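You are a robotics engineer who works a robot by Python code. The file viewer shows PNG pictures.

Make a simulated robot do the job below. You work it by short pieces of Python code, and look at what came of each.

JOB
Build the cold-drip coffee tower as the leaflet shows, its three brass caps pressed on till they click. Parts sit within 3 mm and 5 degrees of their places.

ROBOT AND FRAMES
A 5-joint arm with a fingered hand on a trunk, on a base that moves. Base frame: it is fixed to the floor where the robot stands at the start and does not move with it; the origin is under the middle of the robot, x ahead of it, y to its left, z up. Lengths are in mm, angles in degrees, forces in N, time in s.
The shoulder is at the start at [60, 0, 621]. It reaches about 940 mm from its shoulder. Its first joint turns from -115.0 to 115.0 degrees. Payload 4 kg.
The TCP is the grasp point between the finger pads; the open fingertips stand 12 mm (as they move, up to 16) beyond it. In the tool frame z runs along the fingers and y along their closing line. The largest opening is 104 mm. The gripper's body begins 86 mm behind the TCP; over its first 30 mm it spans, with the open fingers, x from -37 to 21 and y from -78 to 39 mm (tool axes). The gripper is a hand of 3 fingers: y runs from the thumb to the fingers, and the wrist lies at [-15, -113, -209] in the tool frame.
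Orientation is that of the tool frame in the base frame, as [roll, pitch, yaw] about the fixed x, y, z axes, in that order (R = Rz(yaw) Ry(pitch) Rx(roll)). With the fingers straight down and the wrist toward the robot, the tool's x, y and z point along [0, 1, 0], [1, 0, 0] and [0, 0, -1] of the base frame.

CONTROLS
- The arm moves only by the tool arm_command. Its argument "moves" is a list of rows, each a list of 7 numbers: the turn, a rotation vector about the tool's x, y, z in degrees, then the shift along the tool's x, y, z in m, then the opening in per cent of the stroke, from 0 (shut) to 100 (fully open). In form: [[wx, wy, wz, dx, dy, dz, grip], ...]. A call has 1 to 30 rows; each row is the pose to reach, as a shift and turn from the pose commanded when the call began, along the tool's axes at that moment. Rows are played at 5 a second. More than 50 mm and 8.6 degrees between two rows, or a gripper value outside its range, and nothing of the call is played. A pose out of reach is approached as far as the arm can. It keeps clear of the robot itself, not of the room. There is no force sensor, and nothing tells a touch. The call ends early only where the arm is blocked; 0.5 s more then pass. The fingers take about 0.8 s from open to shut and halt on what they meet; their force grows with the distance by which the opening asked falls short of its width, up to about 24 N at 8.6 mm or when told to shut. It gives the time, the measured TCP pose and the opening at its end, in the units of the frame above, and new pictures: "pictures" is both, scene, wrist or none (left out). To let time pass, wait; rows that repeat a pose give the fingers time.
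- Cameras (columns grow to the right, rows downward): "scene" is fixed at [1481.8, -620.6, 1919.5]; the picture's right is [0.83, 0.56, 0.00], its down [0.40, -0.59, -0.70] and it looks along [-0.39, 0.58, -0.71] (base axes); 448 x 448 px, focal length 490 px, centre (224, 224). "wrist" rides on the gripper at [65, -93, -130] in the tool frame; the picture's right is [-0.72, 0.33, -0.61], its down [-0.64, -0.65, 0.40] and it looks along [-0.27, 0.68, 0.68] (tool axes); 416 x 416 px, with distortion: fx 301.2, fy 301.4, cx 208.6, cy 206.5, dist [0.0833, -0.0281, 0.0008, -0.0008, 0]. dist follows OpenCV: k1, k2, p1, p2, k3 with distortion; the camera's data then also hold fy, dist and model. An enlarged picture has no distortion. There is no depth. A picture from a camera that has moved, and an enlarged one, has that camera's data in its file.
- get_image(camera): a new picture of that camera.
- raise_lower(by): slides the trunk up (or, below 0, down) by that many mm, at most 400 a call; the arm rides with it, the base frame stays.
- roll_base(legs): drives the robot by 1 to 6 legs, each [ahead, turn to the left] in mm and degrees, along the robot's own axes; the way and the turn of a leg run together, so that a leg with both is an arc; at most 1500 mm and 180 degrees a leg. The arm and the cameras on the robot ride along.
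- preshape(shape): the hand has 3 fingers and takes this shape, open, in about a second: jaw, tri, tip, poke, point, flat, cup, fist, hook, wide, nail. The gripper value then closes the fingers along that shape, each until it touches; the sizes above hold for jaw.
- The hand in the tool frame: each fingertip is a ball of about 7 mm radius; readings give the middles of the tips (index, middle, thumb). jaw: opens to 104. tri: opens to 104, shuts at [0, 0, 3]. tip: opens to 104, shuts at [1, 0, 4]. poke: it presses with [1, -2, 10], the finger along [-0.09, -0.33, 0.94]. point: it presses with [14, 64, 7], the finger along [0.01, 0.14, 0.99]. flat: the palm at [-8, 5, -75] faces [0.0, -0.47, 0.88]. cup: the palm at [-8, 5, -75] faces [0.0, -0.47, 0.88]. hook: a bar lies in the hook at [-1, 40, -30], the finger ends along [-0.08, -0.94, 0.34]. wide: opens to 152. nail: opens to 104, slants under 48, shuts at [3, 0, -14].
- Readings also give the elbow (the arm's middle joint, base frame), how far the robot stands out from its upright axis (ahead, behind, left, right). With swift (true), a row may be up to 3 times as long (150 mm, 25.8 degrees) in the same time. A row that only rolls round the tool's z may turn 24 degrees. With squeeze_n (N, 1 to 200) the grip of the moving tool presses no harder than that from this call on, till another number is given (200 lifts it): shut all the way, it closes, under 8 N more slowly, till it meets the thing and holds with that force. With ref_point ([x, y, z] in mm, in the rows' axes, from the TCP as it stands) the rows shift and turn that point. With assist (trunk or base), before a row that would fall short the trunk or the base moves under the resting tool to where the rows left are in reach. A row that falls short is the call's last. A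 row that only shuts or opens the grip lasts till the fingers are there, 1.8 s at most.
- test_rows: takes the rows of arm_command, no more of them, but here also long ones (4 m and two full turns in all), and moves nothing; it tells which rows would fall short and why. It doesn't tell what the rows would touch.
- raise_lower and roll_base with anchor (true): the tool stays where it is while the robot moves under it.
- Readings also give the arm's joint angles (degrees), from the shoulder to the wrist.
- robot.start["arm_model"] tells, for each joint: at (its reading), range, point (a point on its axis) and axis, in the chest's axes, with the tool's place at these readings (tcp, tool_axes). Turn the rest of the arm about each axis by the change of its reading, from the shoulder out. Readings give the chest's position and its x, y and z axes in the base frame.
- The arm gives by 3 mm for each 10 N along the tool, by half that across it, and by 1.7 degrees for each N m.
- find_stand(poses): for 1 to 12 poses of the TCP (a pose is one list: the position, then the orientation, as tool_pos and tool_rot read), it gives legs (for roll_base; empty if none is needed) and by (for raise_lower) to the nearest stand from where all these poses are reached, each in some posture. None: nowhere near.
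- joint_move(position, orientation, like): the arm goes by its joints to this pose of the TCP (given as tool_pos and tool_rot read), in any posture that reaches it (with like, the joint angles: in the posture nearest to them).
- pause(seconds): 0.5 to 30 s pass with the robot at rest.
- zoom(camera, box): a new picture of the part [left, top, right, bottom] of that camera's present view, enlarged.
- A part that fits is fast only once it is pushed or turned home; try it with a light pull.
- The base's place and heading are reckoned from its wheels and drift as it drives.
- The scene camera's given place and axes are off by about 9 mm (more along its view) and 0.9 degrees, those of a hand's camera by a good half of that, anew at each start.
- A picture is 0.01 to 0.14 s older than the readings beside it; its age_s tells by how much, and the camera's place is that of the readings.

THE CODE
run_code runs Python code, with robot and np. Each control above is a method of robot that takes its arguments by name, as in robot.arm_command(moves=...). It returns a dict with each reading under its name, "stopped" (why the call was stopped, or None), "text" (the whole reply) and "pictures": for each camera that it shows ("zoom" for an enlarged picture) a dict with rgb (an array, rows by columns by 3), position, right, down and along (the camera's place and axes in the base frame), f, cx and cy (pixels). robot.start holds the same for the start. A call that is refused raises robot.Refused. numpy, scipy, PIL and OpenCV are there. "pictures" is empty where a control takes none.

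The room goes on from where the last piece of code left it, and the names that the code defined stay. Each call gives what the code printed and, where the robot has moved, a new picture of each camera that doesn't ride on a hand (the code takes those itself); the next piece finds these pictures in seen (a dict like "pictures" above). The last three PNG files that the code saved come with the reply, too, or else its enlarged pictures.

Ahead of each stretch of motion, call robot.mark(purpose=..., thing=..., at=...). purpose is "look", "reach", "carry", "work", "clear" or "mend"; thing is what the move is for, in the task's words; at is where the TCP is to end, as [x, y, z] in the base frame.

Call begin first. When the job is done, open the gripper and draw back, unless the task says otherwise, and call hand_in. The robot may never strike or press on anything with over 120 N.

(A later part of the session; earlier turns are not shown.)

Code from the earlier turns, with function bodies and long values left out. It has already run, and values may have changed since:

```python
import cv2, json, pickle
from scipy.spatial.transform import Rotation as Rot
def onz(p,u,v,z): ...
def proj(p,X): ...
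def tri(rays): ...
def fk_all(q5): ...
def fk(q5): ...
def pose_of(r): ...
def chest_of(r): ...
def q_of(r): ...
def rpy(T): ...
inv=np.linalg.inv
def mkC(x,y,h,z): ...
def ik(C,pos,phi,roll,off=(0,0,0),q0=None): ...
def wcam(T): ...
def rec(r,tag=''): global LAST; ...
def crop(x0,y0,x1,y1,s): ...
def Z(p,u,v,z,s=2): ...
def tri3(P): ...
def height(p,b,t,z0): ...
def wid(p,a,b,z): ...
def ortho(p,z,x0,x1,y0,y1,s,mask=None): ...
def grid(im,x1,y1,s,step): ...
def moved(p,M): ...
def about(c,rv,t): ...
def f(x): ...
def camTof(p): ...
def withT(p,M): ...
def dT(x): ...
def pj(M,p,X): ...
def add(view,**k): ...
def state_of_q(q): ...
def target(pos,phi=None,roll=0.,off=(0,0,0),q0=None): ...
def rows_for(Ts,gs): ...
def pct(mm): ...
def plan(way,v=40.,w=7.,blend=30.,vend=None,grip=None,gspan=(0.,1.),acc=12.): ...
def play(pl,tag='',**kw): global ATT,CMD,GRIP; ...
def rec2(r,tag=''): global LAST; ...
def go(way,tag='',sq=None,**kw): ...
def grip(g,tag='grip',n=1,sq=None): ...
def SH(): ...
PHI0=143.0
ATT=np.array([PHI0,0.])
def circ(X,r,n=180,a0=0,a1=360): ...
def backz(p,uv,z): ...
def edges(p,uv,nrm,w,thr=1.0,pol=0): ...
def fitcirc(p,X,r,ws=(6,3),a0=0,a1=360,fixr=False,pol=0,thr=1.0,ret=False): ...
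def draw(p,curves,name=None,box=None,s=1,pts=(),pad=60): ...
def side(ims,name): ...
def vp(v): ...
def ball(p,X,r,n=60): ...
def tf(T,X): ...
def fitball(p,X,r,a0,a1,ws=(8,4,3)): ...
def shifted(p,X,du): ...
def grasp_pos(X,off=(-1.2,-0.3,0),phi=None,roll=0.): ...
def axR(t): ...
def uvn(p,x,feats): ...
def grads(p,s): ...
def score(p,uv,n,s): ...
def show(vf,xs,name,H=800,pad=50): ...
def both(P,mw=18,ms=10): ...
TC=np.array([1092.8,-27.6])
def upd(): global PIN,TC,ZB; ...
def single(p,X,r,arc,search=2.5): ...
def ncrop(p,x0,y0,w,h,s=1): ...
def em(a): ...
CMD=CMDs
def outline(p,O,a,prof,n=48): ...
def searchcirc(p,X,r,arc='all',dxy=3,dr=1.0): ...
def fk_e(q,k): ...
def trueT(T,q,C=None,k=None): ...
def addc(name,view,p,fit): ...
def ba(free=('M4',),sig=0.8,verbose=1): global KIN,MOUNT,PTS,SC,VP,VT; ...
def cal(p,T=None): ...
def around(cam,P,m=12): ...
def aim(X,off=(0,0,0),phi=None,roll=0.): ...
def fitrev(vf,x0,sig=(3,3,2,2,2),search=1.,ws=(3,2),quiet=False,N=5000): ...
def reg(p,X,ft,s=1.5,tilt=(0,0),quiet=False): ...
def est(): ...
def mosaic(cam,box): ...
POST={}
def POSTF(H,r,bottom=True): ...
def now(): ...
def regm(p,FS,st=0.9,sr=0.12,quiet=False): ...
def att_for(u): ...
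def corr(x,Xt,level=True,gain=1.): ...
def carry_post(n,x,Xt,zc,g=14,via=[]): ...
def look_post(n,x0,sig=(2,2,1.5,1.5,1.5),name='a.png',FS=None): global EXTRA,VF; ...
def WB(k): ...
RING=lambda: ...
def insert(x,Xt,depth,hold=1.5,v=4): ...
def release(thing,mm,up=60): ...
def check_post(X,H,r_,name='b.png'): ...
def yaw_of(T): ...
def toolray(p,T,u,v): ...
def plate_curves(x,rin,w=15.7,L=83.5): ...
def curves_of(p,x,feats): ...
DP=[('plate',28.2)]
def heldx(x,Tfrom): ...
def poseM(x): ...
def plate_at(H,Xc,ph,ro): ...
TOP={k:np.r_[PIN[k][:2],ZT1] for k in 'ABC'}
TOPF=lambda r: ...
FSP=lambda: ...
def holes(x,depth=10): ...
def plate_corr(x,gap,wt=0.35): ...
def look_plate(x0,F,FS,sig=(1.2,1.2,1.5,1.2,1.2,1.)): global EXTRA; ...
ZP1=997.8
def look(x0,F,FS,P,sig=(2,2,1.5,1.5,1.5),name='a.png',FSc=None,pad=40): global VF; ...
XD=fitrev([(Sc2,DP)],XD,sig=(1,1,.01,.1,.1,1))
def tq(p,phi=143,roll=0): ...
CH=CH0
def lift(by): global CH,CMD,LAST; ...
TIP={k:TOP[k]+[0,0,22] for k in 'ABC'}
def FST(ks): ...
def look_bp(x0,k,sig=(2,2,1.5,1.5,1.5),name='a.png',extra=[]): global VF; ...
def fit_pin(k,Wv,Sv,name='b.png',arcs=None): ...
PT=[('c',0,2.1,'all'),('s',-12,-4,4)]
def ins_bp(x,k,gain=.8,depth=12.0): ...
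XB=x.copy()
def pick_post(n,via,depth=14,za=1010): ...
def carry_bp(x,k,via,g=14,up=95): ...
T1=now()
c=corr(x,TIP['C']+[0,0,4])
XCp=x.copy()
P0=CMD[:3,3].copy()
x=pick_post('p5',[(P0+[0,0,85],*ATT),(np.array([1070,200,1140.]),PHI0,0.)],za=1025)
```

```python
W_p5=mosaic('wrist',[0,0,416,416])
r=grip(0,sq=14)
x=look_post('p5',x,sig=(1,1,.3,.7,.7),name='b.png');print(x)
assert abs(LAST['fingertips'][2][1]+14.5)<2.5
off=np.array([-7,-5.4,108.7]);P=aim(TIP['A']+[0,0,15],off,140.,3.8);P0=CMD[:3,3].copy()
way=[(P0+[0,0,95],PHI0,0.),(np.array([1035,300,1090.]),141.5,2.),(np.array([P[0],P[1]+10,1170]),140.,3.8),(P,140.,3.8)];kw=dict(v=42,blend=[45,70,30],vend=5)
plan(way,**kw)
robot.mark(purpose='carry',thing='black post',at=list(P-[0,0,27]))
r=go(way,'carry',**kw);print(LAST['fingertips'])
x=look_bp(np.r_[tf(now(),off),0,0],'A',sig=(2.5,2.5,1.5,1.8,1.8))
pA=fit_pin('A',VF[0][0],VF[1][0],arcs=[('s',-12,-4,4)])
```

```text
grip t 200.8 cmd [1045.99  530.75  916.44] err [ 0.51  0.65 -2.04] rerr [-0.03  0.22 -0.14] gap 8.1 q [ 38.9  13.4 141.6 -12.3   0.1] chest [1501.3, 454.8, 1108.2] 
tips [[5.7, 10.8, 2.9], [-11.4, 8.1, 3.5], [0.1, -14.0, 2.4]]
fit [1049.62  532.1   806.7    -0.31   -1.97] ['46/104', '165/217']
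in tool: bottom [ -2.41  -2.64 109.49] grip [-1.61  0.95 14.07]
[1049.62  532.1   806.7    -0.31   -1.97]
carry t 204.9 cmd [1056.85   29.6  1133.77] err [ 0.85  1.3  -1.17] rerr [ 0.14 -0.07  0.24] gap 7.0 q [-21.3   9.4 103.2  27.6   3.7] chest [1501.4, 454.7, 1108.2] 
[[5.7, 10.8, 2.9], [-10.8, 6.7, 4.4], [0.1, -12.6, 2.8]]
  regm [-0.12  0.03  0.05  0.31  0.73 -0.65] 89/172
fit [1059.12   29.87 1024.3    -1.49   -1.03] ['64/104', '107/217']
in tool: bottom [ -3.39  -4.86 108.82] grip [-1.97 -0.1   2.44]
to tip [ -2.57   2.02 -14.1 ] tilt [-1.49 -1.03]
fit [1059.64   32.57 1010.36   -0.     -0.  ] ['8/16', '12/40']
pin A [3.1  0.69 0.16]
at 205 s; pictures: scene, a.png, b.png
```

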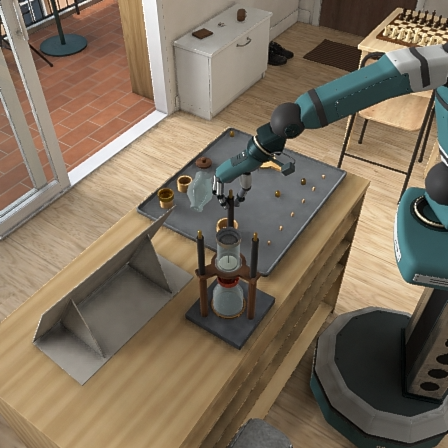

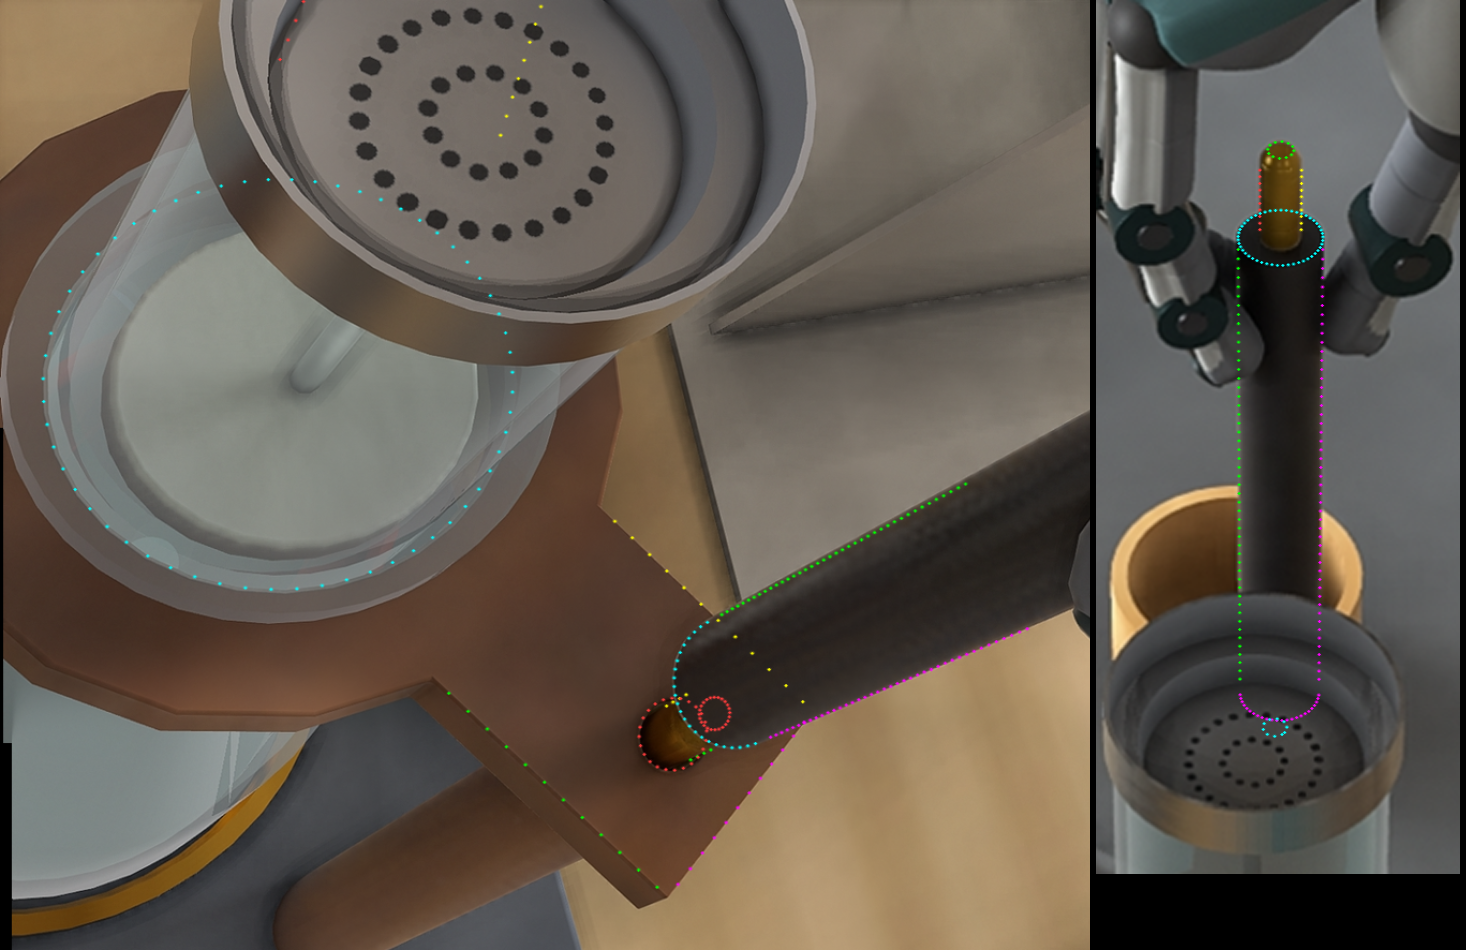

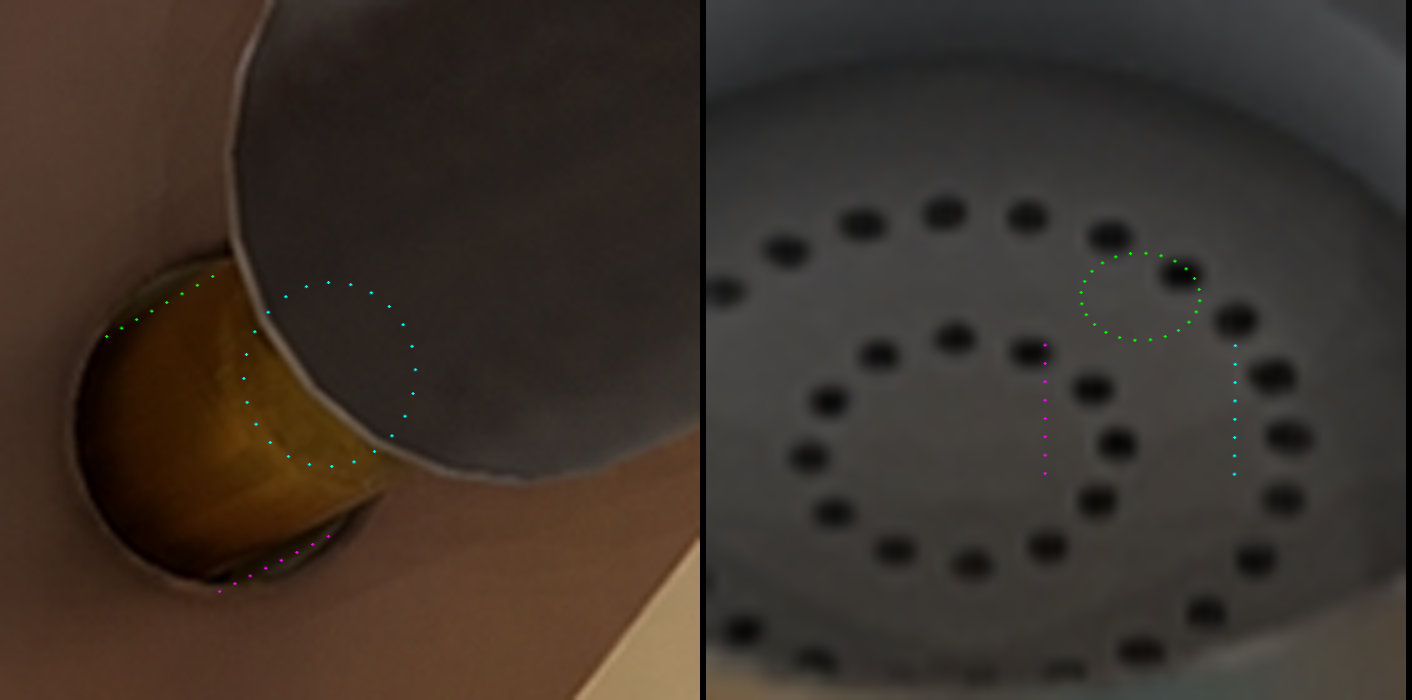

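```python
TIP['A']=np.array([1057.0,31.9,1010.2])
print(POSTF(124.5,8.2))
def look_bA(x0,k='A',sig=(1,1,1,.7,.7),name='a.png'):
    global VF
    H,r_=124.5,8.2;R=axR(x0[3:]);P=[circ(x0[:3],22),circ(x0[:3]+R@[0,0,H+22],25)]
    FS=[(np.r_[TIP[k],0,0],PT),(np.array(XD),DP)]
    Sv=around('scene',P,8);Wv=around('wrist',[circ(x0[:3],22),circ(x0[:3]+R@[0,0,H],14),circ(np.r_[TIP[k][:2],ZP1],30),circ(np.r_[TC[:2],ZP1],45)],12)
    Wv=regm(Wv,FS)
    vf=[(Wv,[('s',4,H-55,r_),('c',0,r_,'near'),('c',H,r_,(-60,90))]),(Sv,[('s',45,H-35,r_),('c',H,r_,'all'),('s',H+4,H+18,4),('c',H+22.5,2.1,'all')])]
    x=fitrev(vf,x0,sig=sig);R=axR(x[3:]);I=inv(now())
    print('in tool: bottom',tf(I,x[:3]),'grip',tf(I,x[:3]+R@[0,0,H-18]))
    ex=[c for xx,ft in FS for c in curves_of(Wv,np.array(xx,float),ft)]
    a=draw(Wv,curves_of(Wv,x,vf[0][1])+ex,pad=60);b=draw(Sv,curves_of(Sv,x,vf[1][1])+[circ(TIP[k],2.5)],s=2,pad=70)
    s=min(1.3,1300/a.shape[1],950/a.shape[0]);side([cv2.resize(a,None,fx=s,fy=s,interpolation=cv2.INTER_AREA),b],name)
    VF=vf;print('to tip',TIP[k]-x[:3],'tilt',x[3:])
    return x
x=look_bA(x,name='b.png')
T1=now();c=corr(x,TIP['A']+[0,0,4.5]);print(c)
assert np.linalg.norm(c[0]-CMD[:3,3])<14
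r=go([c],'correct',v=6,w=2,vend=3)
x=look_bA(heldx(x,T1))
```

```text
[('s', 4, 121.5, 8.2), ('c', 124.5, 8.2, 'all'), ('s', 126.5, 141.5, 4), ('c', 146.5, 2.5, 'all'), ('c', 0, 8.2, 'near')]
  regm [-0.11  0.02  0.05  0.32  0.74 -0.69] 94/172
fit [1059.18   29.83 1024.54   -1.35   -0.92] ['91/134', '80/149']
in tool: bottom [ -3.3   -4.87 108.58] grip [-1.55 -0.09  2.21]
to tip [ -2.18   2.07 -14.34] tilt [-1.35 -0.92]
(array([1056.46,   29.16, 1123.93]), np.float64(140.2503895101549), np.float64(1.2792888498649537))
correct t 205.6 cmd [1056.46   29.16 1123.93] err [ 0.34  0.44 -1.43] rerr [-0.08  0.13 -0.16] gap 7.0 q [-21.4  10.  104.   26.    1.4] chest [1501.4, 454.7, 1108.2] 
  regm [-0.07  0.01  0.04  0.27  0.46 -0.79] 87/173
fit [1056.57   30.9  1015.5    -0.24    0.25] ['85/134', '95/149']
in tool: bottom [ -2.89  -4.94 107.96] grip [-1.   -0.24  1.58]
to tip [ 0.43  1.   -5.3 ] tilt [-0.24  0.25]
at 206 s; pictures: scene, b.png, a.png
```

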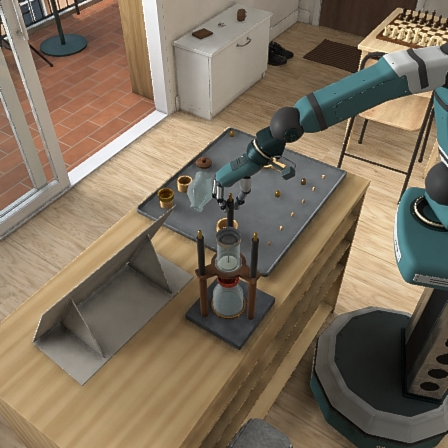

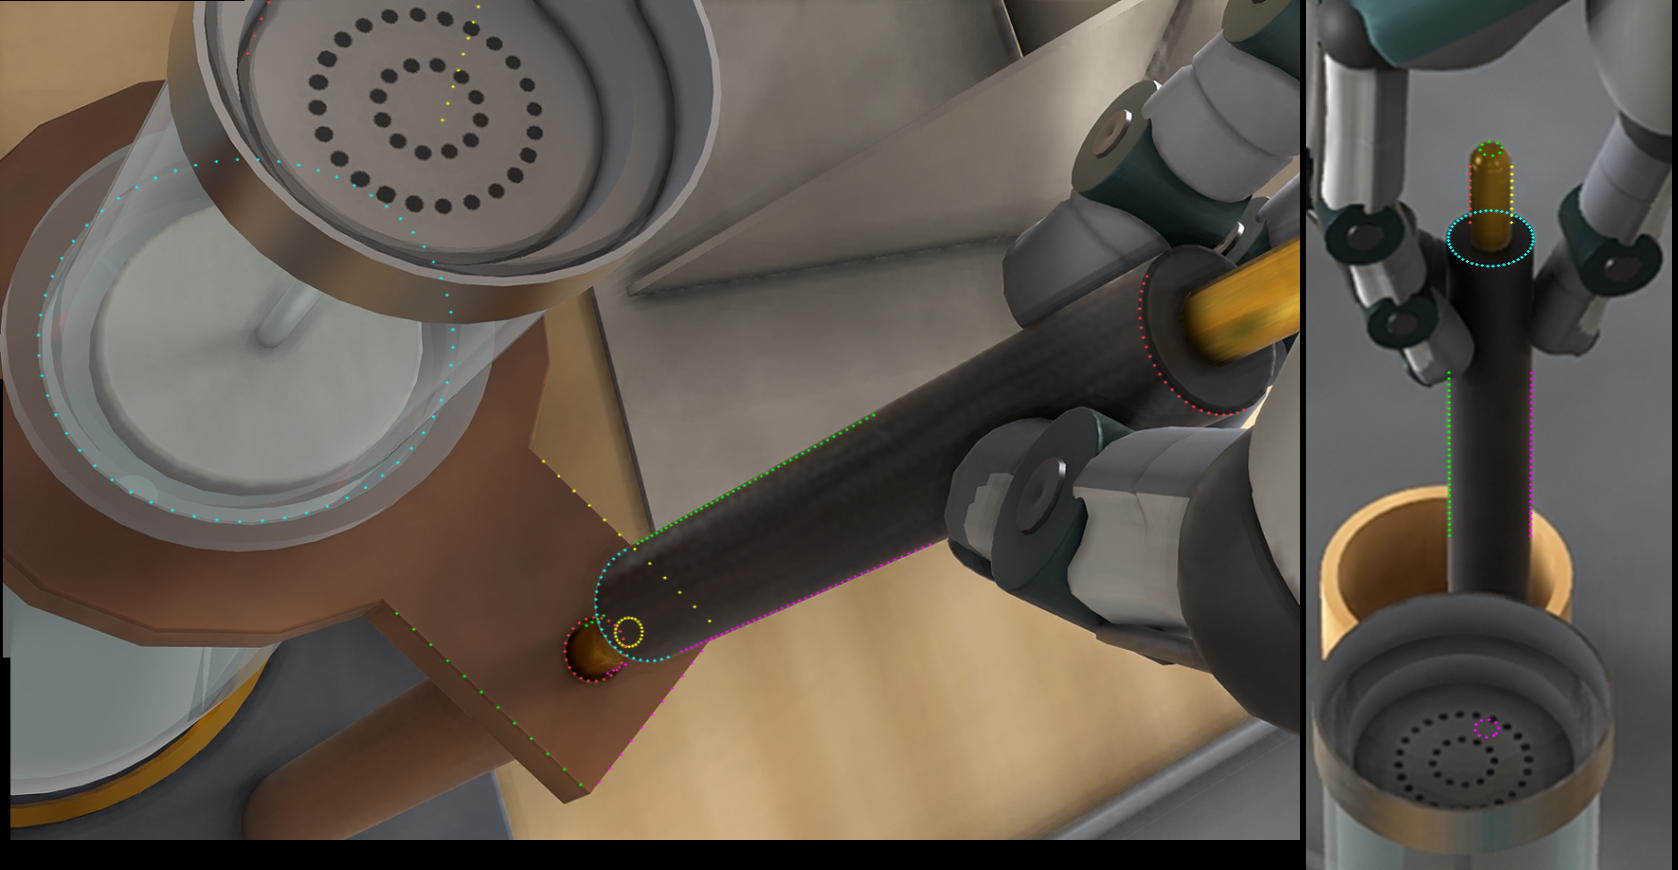

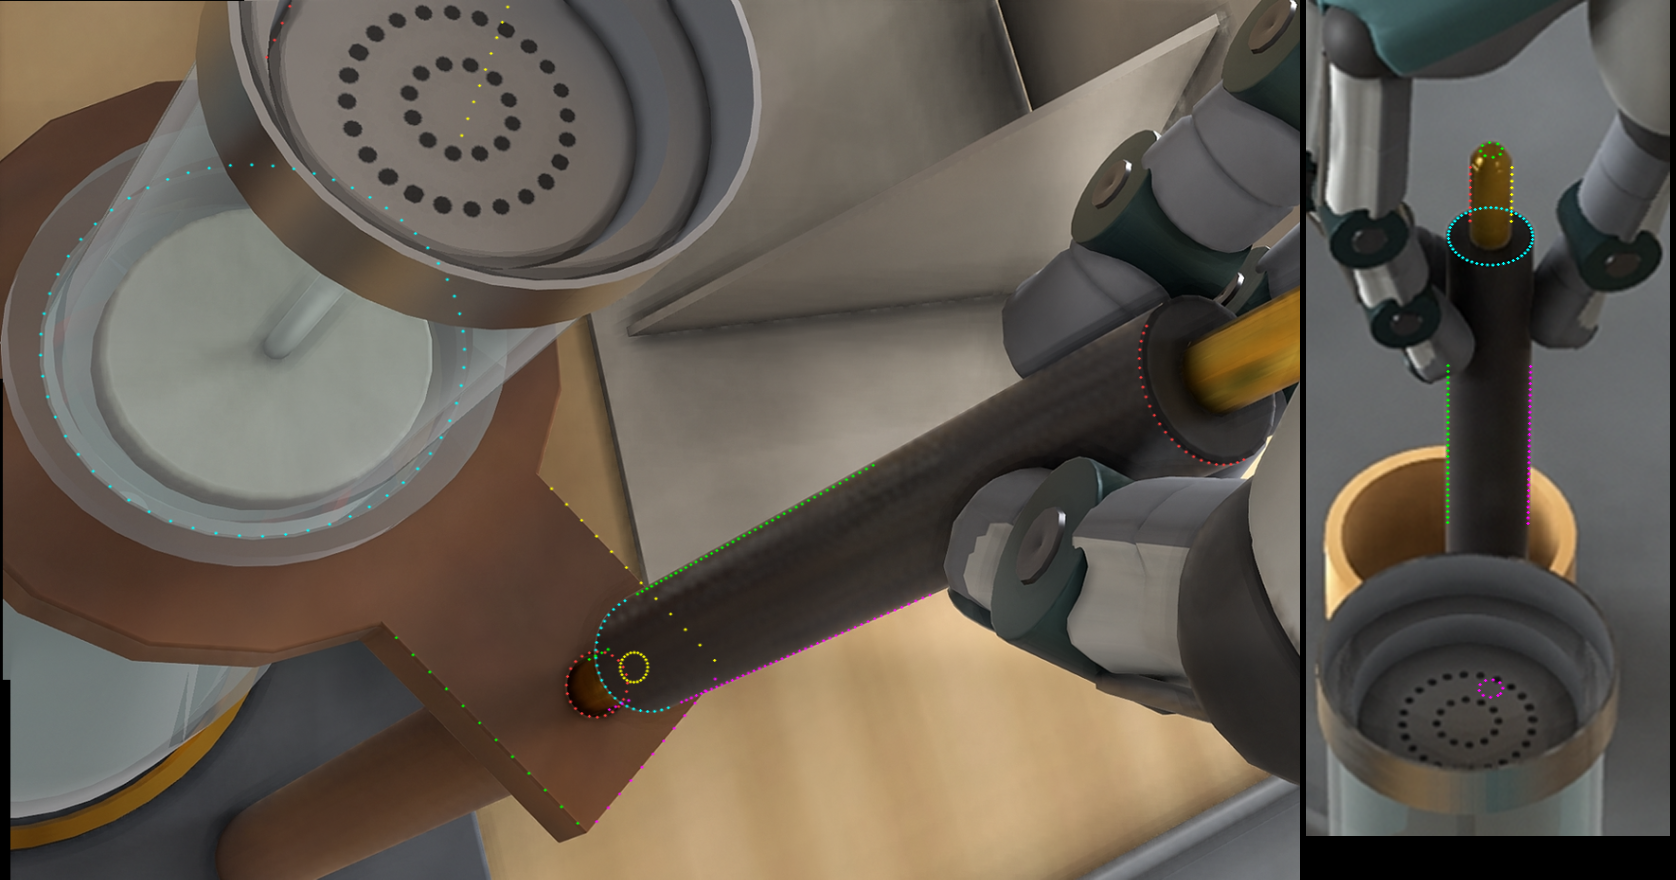

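```python
T1=now();P0=CMD[:3,3].copy();d=TIP['A']-x[:3]
r=go([P0+[d[0]*.8,d[1]*.8,d[2]+2],P0+[d[0]*.8,d[1]*.8,d[2]-11.3]],'insert',v=4,blend=.5,vend=3,acc=3)
print(LAST['fingertips'])
x=look_bA(heldx(x,T1),sig=(1,1,1.5,.7,.7))
```

```text
insert t 207.0 cmd [1056.8    29.96 1107.33] err [ 0.4  -1.16 -1.13] rerr [-0.08  0.13 -0.22] gap 6.7 q [-21.4  10.9 105.6  23.5   1.4] chest [1501.3, 454.6, 1108.2] 
[[6.7, 9.6, 3.4], [-11.1, 7.9, 3.8], [0.1, -12.6, 2.8]]
  regm [-0.11  0.04  0.08 -0.2   0.73  0.43] 69/176
fit [1057.38   30.77  998.44   -0.13   -0.15] ['78/134', '62/149']
in tool: bottom [ -2.5   -5.43 108.71] grip [-0.96 -0.05  2.35]
to tip [-0.38  1.13 11.76] tilt [-0.13 -0.15]
at 207 s; pictures: scene, a.png
```

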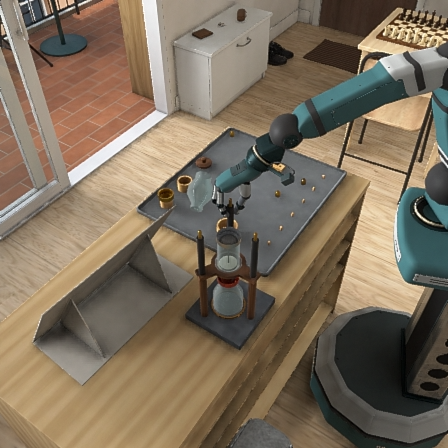

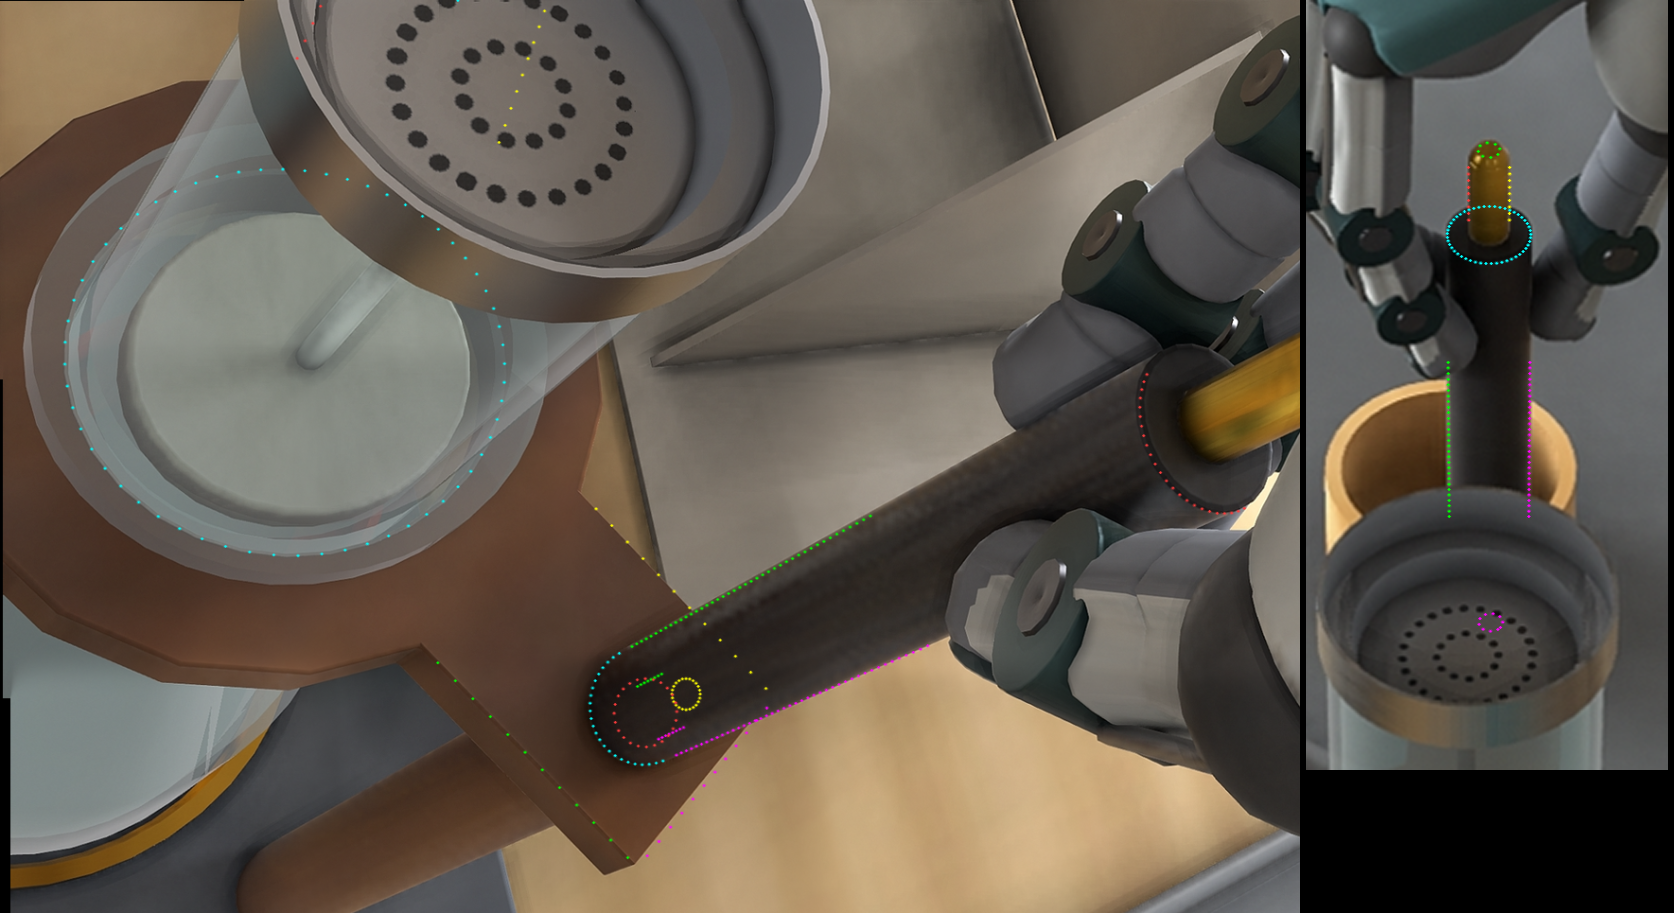

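```python
release('black post',34,up=70)
x=look_bA(x,sig=(1,1,1.5,.7,.7));XA=x.copy()
print('top',x[:3]+axR(x[3:])@[0,0,124.5])
S=around('scene',[circ(np.r_[TC[:2],997.8],95),circ(np.r_[TC[:2],1150],80)],6)
xd=fitrev([(S,DP)],np.array(XD),sig=(1,1,.01,.01,.01,.7));print(xd-XD)
xB=fitrev([(S,POSTF(124.5,8.2))],XB,sig=(1,1,.01,.5,.5));xC=fitrev([(S,POSTF(124.5,8.2))],XCp,sig=(1,1,.01,.5,.5))
for v in (xB,xC): print(v, v[:3]+axR(v[3:])@[0,0,124.5])
draw(S,curves_of(S,xd,DP)+curves_of(S,xB,POSTF(124.5,8.2))+curves_of(S,xC,POSTF(124.5,8.2)),'b.png',s=1.7,pad=30);
```

```text
open t 208.2 cmd [1056.8    29.96 1107.33] err [ 0.4  -1.06 -0.73] rerr [-0.08  0.13 -0.22] gap 35.0 q [-21.4  10.9 105.6  23.5   1.4] chest [1501.4, 454.7, 1108.2] 
tips [[6.9, 24.6, 3.9], [-11.5, 24.9, 3.8], [0.6, -25.7, 3.0]]
  regm [-0.09  0.04  0.06 -0.08  0.64  0.48] 63/176
fit [1057.17   31.26  997.53    0.19    0.11] ['82/134', '68/149']
in tool: bottom [ -2.99  -5.64 109.74] grip [-0.7  -0.2   3.41]
to tip [-0.17  0.64 12.67] tilt [0.19 0.11]
top [1057.4    30.86 1122.03]
fit [1094.05  -27.83  997.8    -0.03   -0.09  121.38] ['85/240']
[ 0.26  0.08  0.    0.   -0.   -0.14]
fit [1061.48  -91.1   998.44   -0.15    0.13] ['158/217']
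fit [1164.49  -25.7   997.78   -0.18    0.12] ['155/217']
[1061.48  -91.1   998.44   -0.15    0.13] [1061.76  -90.77 1122.94]
[1164.49  -25.7   997.78   -0.18    0.12] [1164.75  -25.31 1122.28]
at 208 s; pictures: scene, a.png, b.png
```

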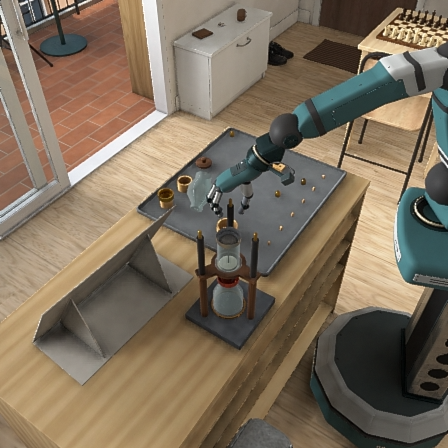

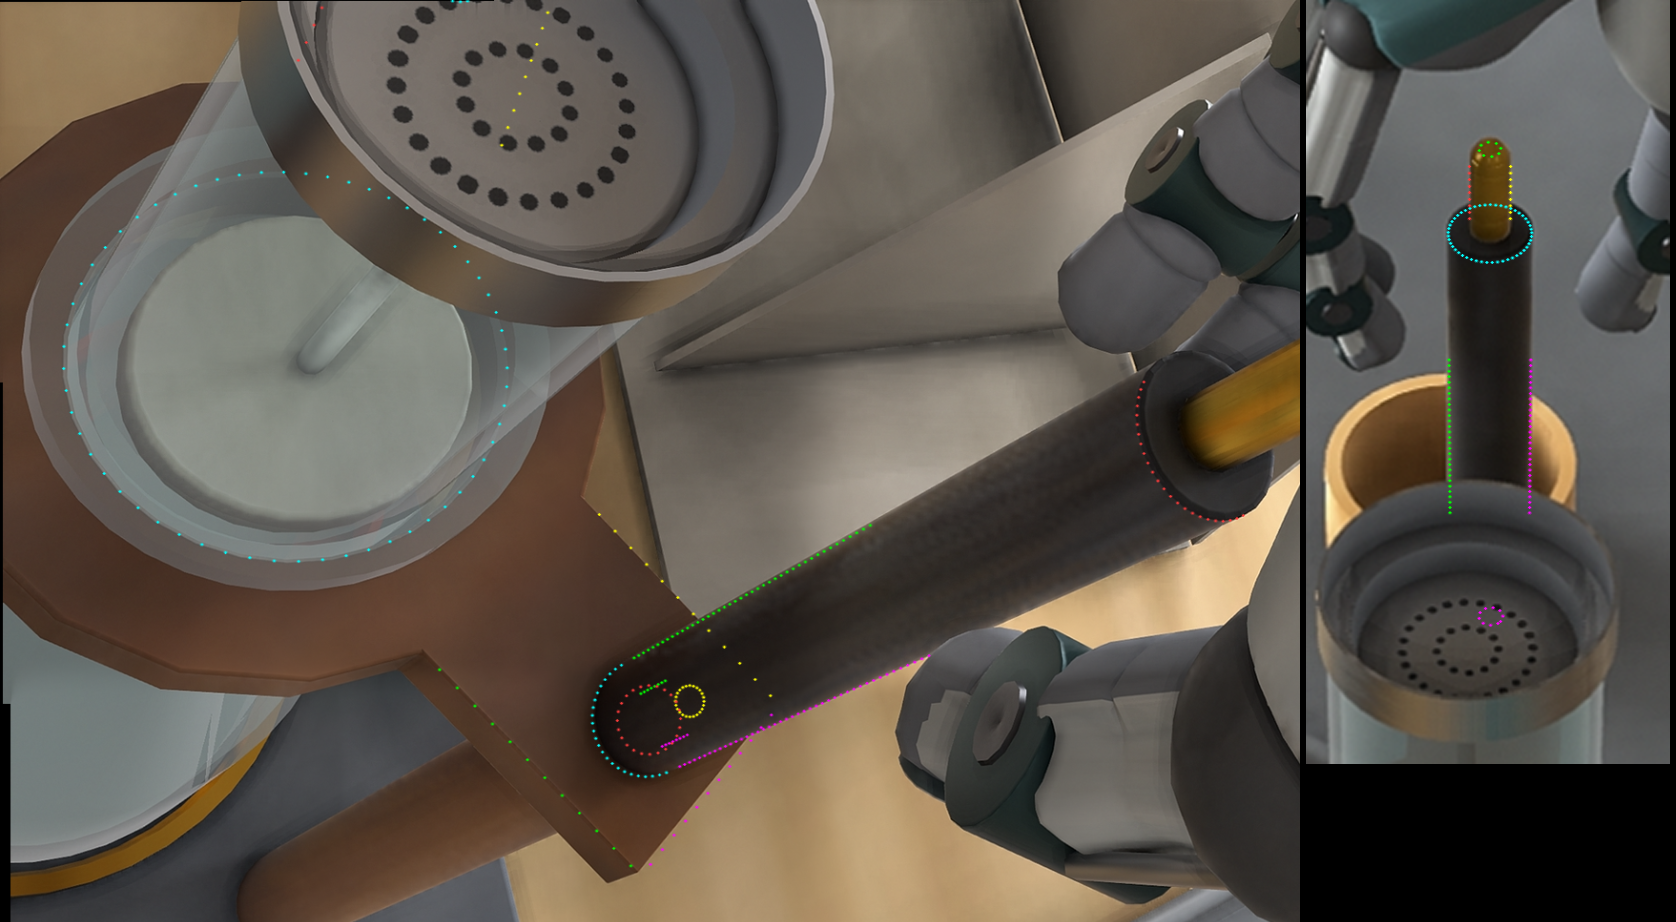

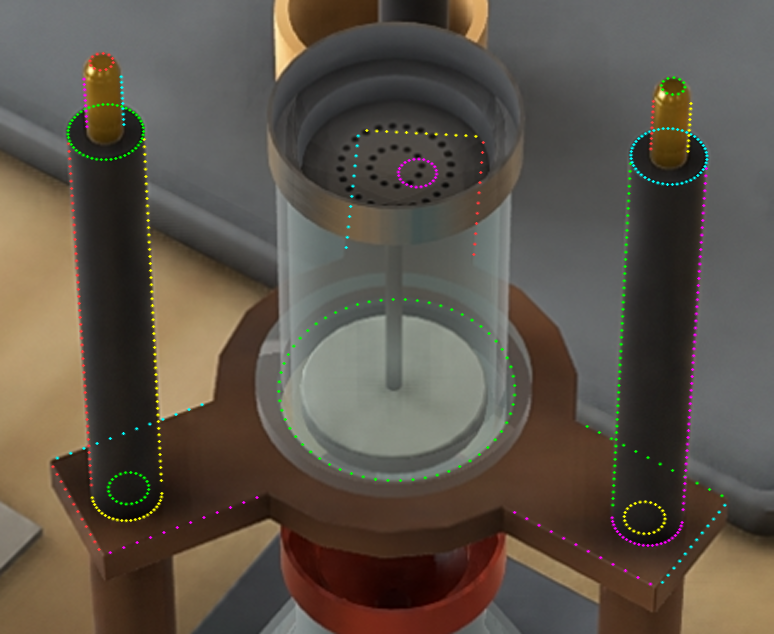

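```python
TOP1=dict(TOP)
TOP={'A':np.array([1057.3,31.0,1122.4]),'B':np.array([1061.7,-90.8,1122.4]),'C':np.array([1164.7,-25.3,1122.4])}
TC2=np.mean([TOP[k] for k in 'ABC'],0);pa=2.25;print(TC2)
LP=[('plate',15.0)]
x0=np.array([826,562,816.7,0,0,2.])
S=around('scene',[circ(x0[:3],95)],6)
xl=fitrev([(S,LP)],x0,sig=(2,2,.01,.01,.01,1.5))
draw(S,curves_of(S,xl,LP),'b.png',s=3,pad=30)
print(xl)
W=cal(W_p5) if 'T' in W_p5 else W_p5
print(W_p5.keys())
draw(W,curves_of(W,xl,LP),'a.png',s=.6,box=[0,0,9999,9999]);
```

```text
[1094.57  -28.37 1122.4 ]
fit [825.42 561.86 816.7    0.    -0.     1.77] ['71/240']
[825.42 561.86 816.7    0.    -0.     1.77]
dict_keys(['position', 'right', 'down', 'along', 'f', 'cx', 'cy', 'rgb', 'cam', 'T', 'q', 'C'])
at 208 s; pictures: b.png, a.png
```

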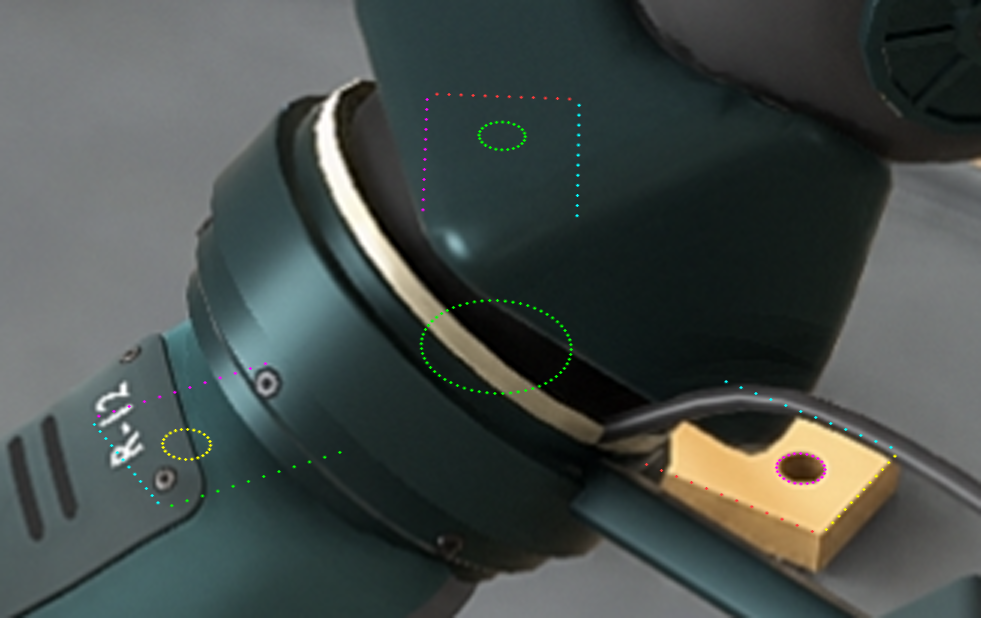

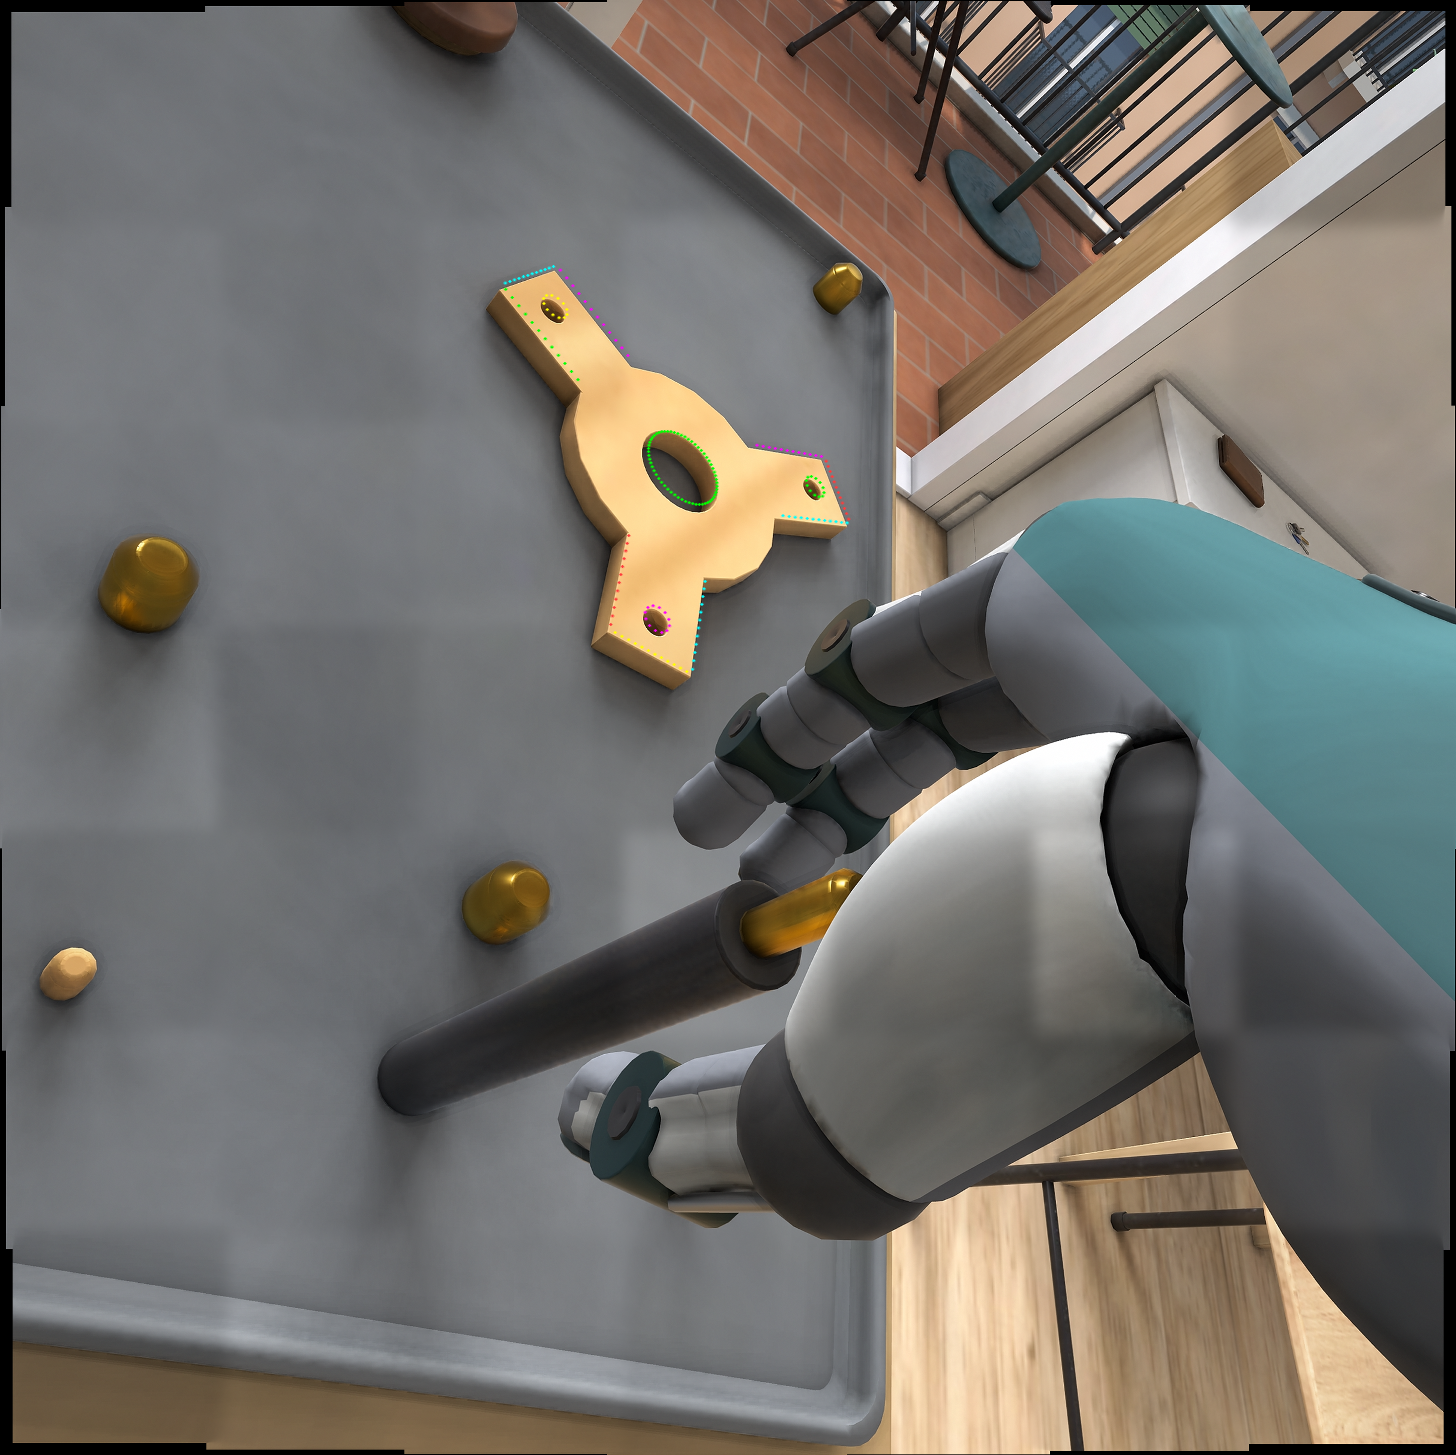

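```python
xl=np.array([825.5,562,816.7,0,0,1.8])
CHs=CH.copy()
def setdz(z):
    global CH
    CH=CHs.copy();CH[2,3]=z
def grasp_pose(ph,ro,dx=-2.0,dy=-0.8,rm=29.5):
    # tool point (dx,dy,6) sits on the middle of the ring wall, closing line radial
    X=xl[:3]+[-rm,0,0]
    for i in range(4):
        T,q=target(np.r_[X[:2],816.7],ph,ro,off=(dx,dy,6));y=T[:3,1].copy();y[2]=0;y/=np.linalg.norm(y);X=xl[:3]+y*rm
    return T,q
Xc=np.r_[TC2[:2],1122.4+10]
for ro in (-20,-15,-12,-10,-8,-5,0,5,8,10,12,15,20):
    setdz(1108.3)
    T,q=grasp_pose(141,ro);H=inv(T)@poseM(xl);u=H[:3,2]
    setdz(1400)
    out=[]
    for r2 in ([ro-180] if ro>0 else [ro+180])+[-171,171]:
        try:
            if abs(r2)>172: out.append(None);continue
            t,yw,_=plate_at(H,Xc,219,r2);T2,q2=target(Xc,219,r2,off=H[:3,3]);out.append((r2,round(t,1),round(yw,1),np.round(q2).tolist()))
        except Exception as e: out.append(str(e)[:70])
    print(ro,'u',np.round(u,3),'az y',round(np.degrees(np.arctan2(T[1,1],T[0,1])),1),out)
CH=CHs.copy()
```

```text
-20 u [-0.21  0.01 -0.98] az y -175.2 [(160, np.float64(0.0), np.float64(2.3), [-29.0, 72.0, 44.0, 103.0, 160.0]), (-171, np.float64(18.1), np.float64(-17.4), [-32.0, 73.0, 43.0, 103.0, -171.0]), (171, np.float64(6.9), np.float64(-5.1), [-30.0, 72.0, 44.0, 103.0, 171.0])]
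-15 u [-0.16  0.02 -0.99] az y -179.6 [(165, np.float64(0.0), np.float64(3.3), [-29.0, 72.0, 44.0, 103.0, 165.0]), (-171, np.float64(15.0), np.float64(-13.0), [-32.0, 73.0, 43.0, 103.0, -171.0]), (171, np.float64(3.8), np.float64(-0.7), [-30.0, 72.0, 44.0, 103.0, 171.0])]
-12 u [-0.13  0.02 -0.99] az y 177.7 [(168, np.float64(0.0), np.float64(4.0), [-30.0, 72.0, 44.0, 103.0, 168.0]), (-171, np.float64(13.2), np.float64(-10.3), [-32.0, 73.0, 43.0, 103.0, -171.0]), (171, np.float64(1.9), np.float64(1.9), [-30.0, 72.0, 44.0, 103.0, 171.0])]
-10 u [-0.11  0.03 -0.99] az y 175.9 [(170, np.float64(0.0), np.float64(4.4), [-30.0, 72.0, 44.0, 103.0, 170.0]), (-171, np.float64(11.9), np.float64(-8.5), [-32.0, 73.0, 43.0, 103.0, -171.0]), (171, np.float64(0.6), np.float64(3.7), [-30.0, 72.0, 44.0, 103.0, 171.0])]
-8 u [-0.09  0.03 -1.  ] az y 174.1 [(172, np.float64(0.0), np.float64(4.8), [-30.0, 72.0, 44.0, 103.0, 172.0]), (-171, np.float64(10.7), np.float64(-6.7), [-32.0, 73.0, 43.0, 103.0, -171.0]), (171, np.float64(0.6), np.float64(5.5), [-30.0, 72.0, 44.0, 103.0, 171.0])]
-5 u [-0.06  0.03 -1.  ] az y 171.4 [None, (-171, np.float64(8.8), np.float64(-4.1), [-32.0, 73.0, 43.0, 103.0, -171.0]), (171, np.float64(2.5), np.float64(8.1), [-30.0, 72.0, 44.0, 103.0, 171.0])]
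0 u [ 0.    0.04 -1.  ] az y 166.9 [None, (-171, np.float64(5.7), np.float64(0.4), [-32.0, 73.0, 43.0, 103.0, -171.0]), (171, np.float64(5.7), np.float64(12.4), [-30.0, 72.0, 44.0, 103.0, 171.0])]
5 u [ 0.06  0.03 -1.  ] az y 162.4 [None, (-171, np.float64(2.5), np.float64(4.8), [-32.0, 73.0, 43.0, 103.0, -171.0]), (171, np.float64(8.8), np.float64(16.7), [-30.0, 72.0, 44.0, 103.0, 171.0])]
8 u [ 0.09  0.03 -1.  ] az y 159.7 [(-172, np.float64(0.0), np.float64(8.1), [-32.0, 73.0, 43.0, 103.0, -172.0]), (-171, np.float64(0.6), np.float64(7.5), [-32.0, 73.0, 43.0, 103.0, -171.0]), (171, np.float64(10.7), np.float64(19.2), [-30.0, 72.0, 44.0, 103.0, 171.0])]
10 u [ 0.11  0.03 -0.99] az y 158.0 [(-170, np.float64(0.0), np.float64(8.5), [-32.0, 73.0, 42.0, 103.0, -170.0]), (-171, np.float64(0.6), np.float64(9.2), [-32.0, 73.0, 43.0, 103.0, -171.0]), (171, np.float64(11.9), np.float64(20.9), [-30.0, 72.0, 44.0, 103.0, 171.0])]
12 u [ 0.13  0.02 -0.99] az y 156.2 [(-168, np.float64(0.0), np.float64(8.9), [-32.0, 73.0, 42.0, 103.0, -168.0]), (-171, np.float64(1.9), np.float64(10.9), [-32.0, 73.0, 43.0, 103.0, -171.0]), (171, np.float64(13.2), np.float64(22.5), [-30.0, 72.0, 44.0, 103.0, 171.0])]
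15 u [ 0.16  0.02 -0.99] az y 153.5 [(-165, np.float64(0.0), np.float64(9.5), [-33.0, 74.0, 41.0, 104.0, -165.0]), (-171, np.float64(3.8), np.float64(13.5), [-32.0, 73.0, 43.0, 103.0, -171.0]), (171, np.float64(15.0), np.float64(24.9), [-30.0, 72.0, 44.0, 103.0, 171.0])]
20 u [ 0.21  0.01 -0.98] az y 149.2 [(-160, np.float64(0.0), np.float64(10.4), [-33.0, 75.0, 40.0, 104.0, -160.0]), (-171, np.float64(6.9), np.float64(17.8), [-32.0, 73.0, 43.0, 103.0, -171.0]), (171, np.float64(18.1), np.float64(28.9), [-30.0, 72.0, 44.0, 103.0, 171.0])]
at 208 s; pictures: none, as the robot has not moved
```

```python
def rows_between(Ts,T0,g=50):
    out=[]
    for T in Ts:
        D=inv(T0)@T;out.append([*np.degrees(Rot.from_matrix(D[:3,:3]).as_rotvec()),*(D[:3,3]/1000),g])
    return [[float(v) for v in r] for r in out]
Ts=[]
pts=np.linspace([1056,30,1200],[1000,400,900],5)
for p in pts: Ts.append(target(p,141,0)[0])
for s in np.linspace(0,1,21)[1:]:
    T,q=target(np.array([1000,400,900.])+s*np.array([0,0,-20]),141+78*s,-171.3*s);Ts.append(T)
print(q)
r=robot.test_rows(moves=rows_between(Ts,CMD))
print(r['text'])
```

```text
Traceback (most recent call last):
  File "code123", line 8, in <module>
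    for p in pts: Ts.append(target(p,141,0)[0])
                            ~~~~~~^^^^^^^^^
  File "code4", line 19, in fk
    def fk(q5): return fk_all(q5)[0]
                       ~~~~~~^^^^
  File "code4", line 15, in fk_all
    P.append(T[:3,:3]@pts[j]+T[:3,3])
                      ~~~^^^
IndexError: index 5 is out of bounds for axis 0 with size 5
at 208 s; pictures: none, as the robot has not moved
```

```python
import types
used=set()
def names(co):
    s=set(co.co_names)
    for c_ in co.co_consts:
        if isinstance(c_,types.CodeType): s|=names(c_)
    return s
import dis
def gl(co):
    s={i.argval for i in dis.get_instructions(co) if i.opname=='LOAD_GLOBAL'}
    for c_ in co.co_consts:
        if isinstance(c_,types.CodeType): s|=gl(c_)
    return s
GU={}
for n_,f_ in list(globals().items()):
    if isinstance(f_,types.FunctionType) and f_.__code__.co_filename.startswith('code'):
        for g_ in gl(f_.__code__):
            if g_ in globals() and not callable(globals()[g_]) and not isinstance(globals()[g_],types.ModuleType): GU.setdefault(g_,[]).append(n_)
for g_,v_ in GU.items(): print(g_,v_[:6],type(globals()[g_]).__name__,getattr(globals()[g_],'shape',''))
pts=np.array(robot.start['arm_model']['point'],float)
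print(CH@fk(q_of(LAST)),LAST['tool_pos'])
```

```text
robot ['zs', '_mosaic', 'pick_post', 'carry_post', 'release', 'lift'] Robot <function Robot.__getattr__.<locals>.call at 0x7f4add53dd00>
pts ['fk_all'] ndarray (5, 3)
JI ['fk_all'] list 
axs ['fk_all'] ndarray (7, 3)
at ['fk_all'] ndarray (7,)
T0 ['fk_all'] ndarray (4, 4)
W0 ['wcam'] dict 
CAMT ['wcam'] ndarray (4, 4)
LOG ['rec'] list 
LEAF ['crop'] ndarray (1782, 2520, 3)
M4 ['f'] dict 
MS ['f'] dict 
pairs ['f'] list 
PTS ['upd'] dict 
PIN ['upd', 'WB'] dict 
LAST ['now', 'est', '_mosaic', 'carry_post', 'lift', 'ins_bp'] dict 
CH ['est', 'lift', 'setdz'] ndarray (4, 4)
CMD ['est', 'carry_post', 'insert', 'release', 'plate_corr', 'lift'] ndarray (4, 4)
DIM ['pick_post', 'look_post', 'carry_post'] dict 
POST ['pick_post'] dict 
PHI0 ['pick_post'] float 
EXTRA ['look_post'] list 
PINB ['WB'] list 
ZB ['WB', 'RING'] float64 ()
TC ['WB', 'RING', 'look_bp', 'look_bA'] ndarray (2,)
pa ['plate_at'] float 
XF ['FSP'] ndarray (5,)
TOP ['FSP', 'holes', 'plate_corr'] dict 
ATT ['plate_corr'] ndarray (2,)
DP ['FST', 'look_bA'] list 
PT ['FST', 'look_bA'] list 
TIP ['FST', 'look_bp', 'fit_pin', 'ins_bp', 'carry_bp', 'look_bA'] dict 
XD ['FST', 'look_bA'] ndarray (6,)
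ZP1 ['look_bp', 'look_bA'] float 
CHs ['setdz'] ndarray (4, 4)
xl ['grasp_pose'] ndarray (6,)
[[   0.68   -0.73   -0.03 1056.25]
 [  -0.73   -0.68   -0.05   29.99]
 [   0.02    0.05   -1.   1107.01]
 [   0.      0.      0.      1.  ]] [1057.2, 28.9, 1106.6]
at 208 s; pictures: none, as the robot has not moved
```

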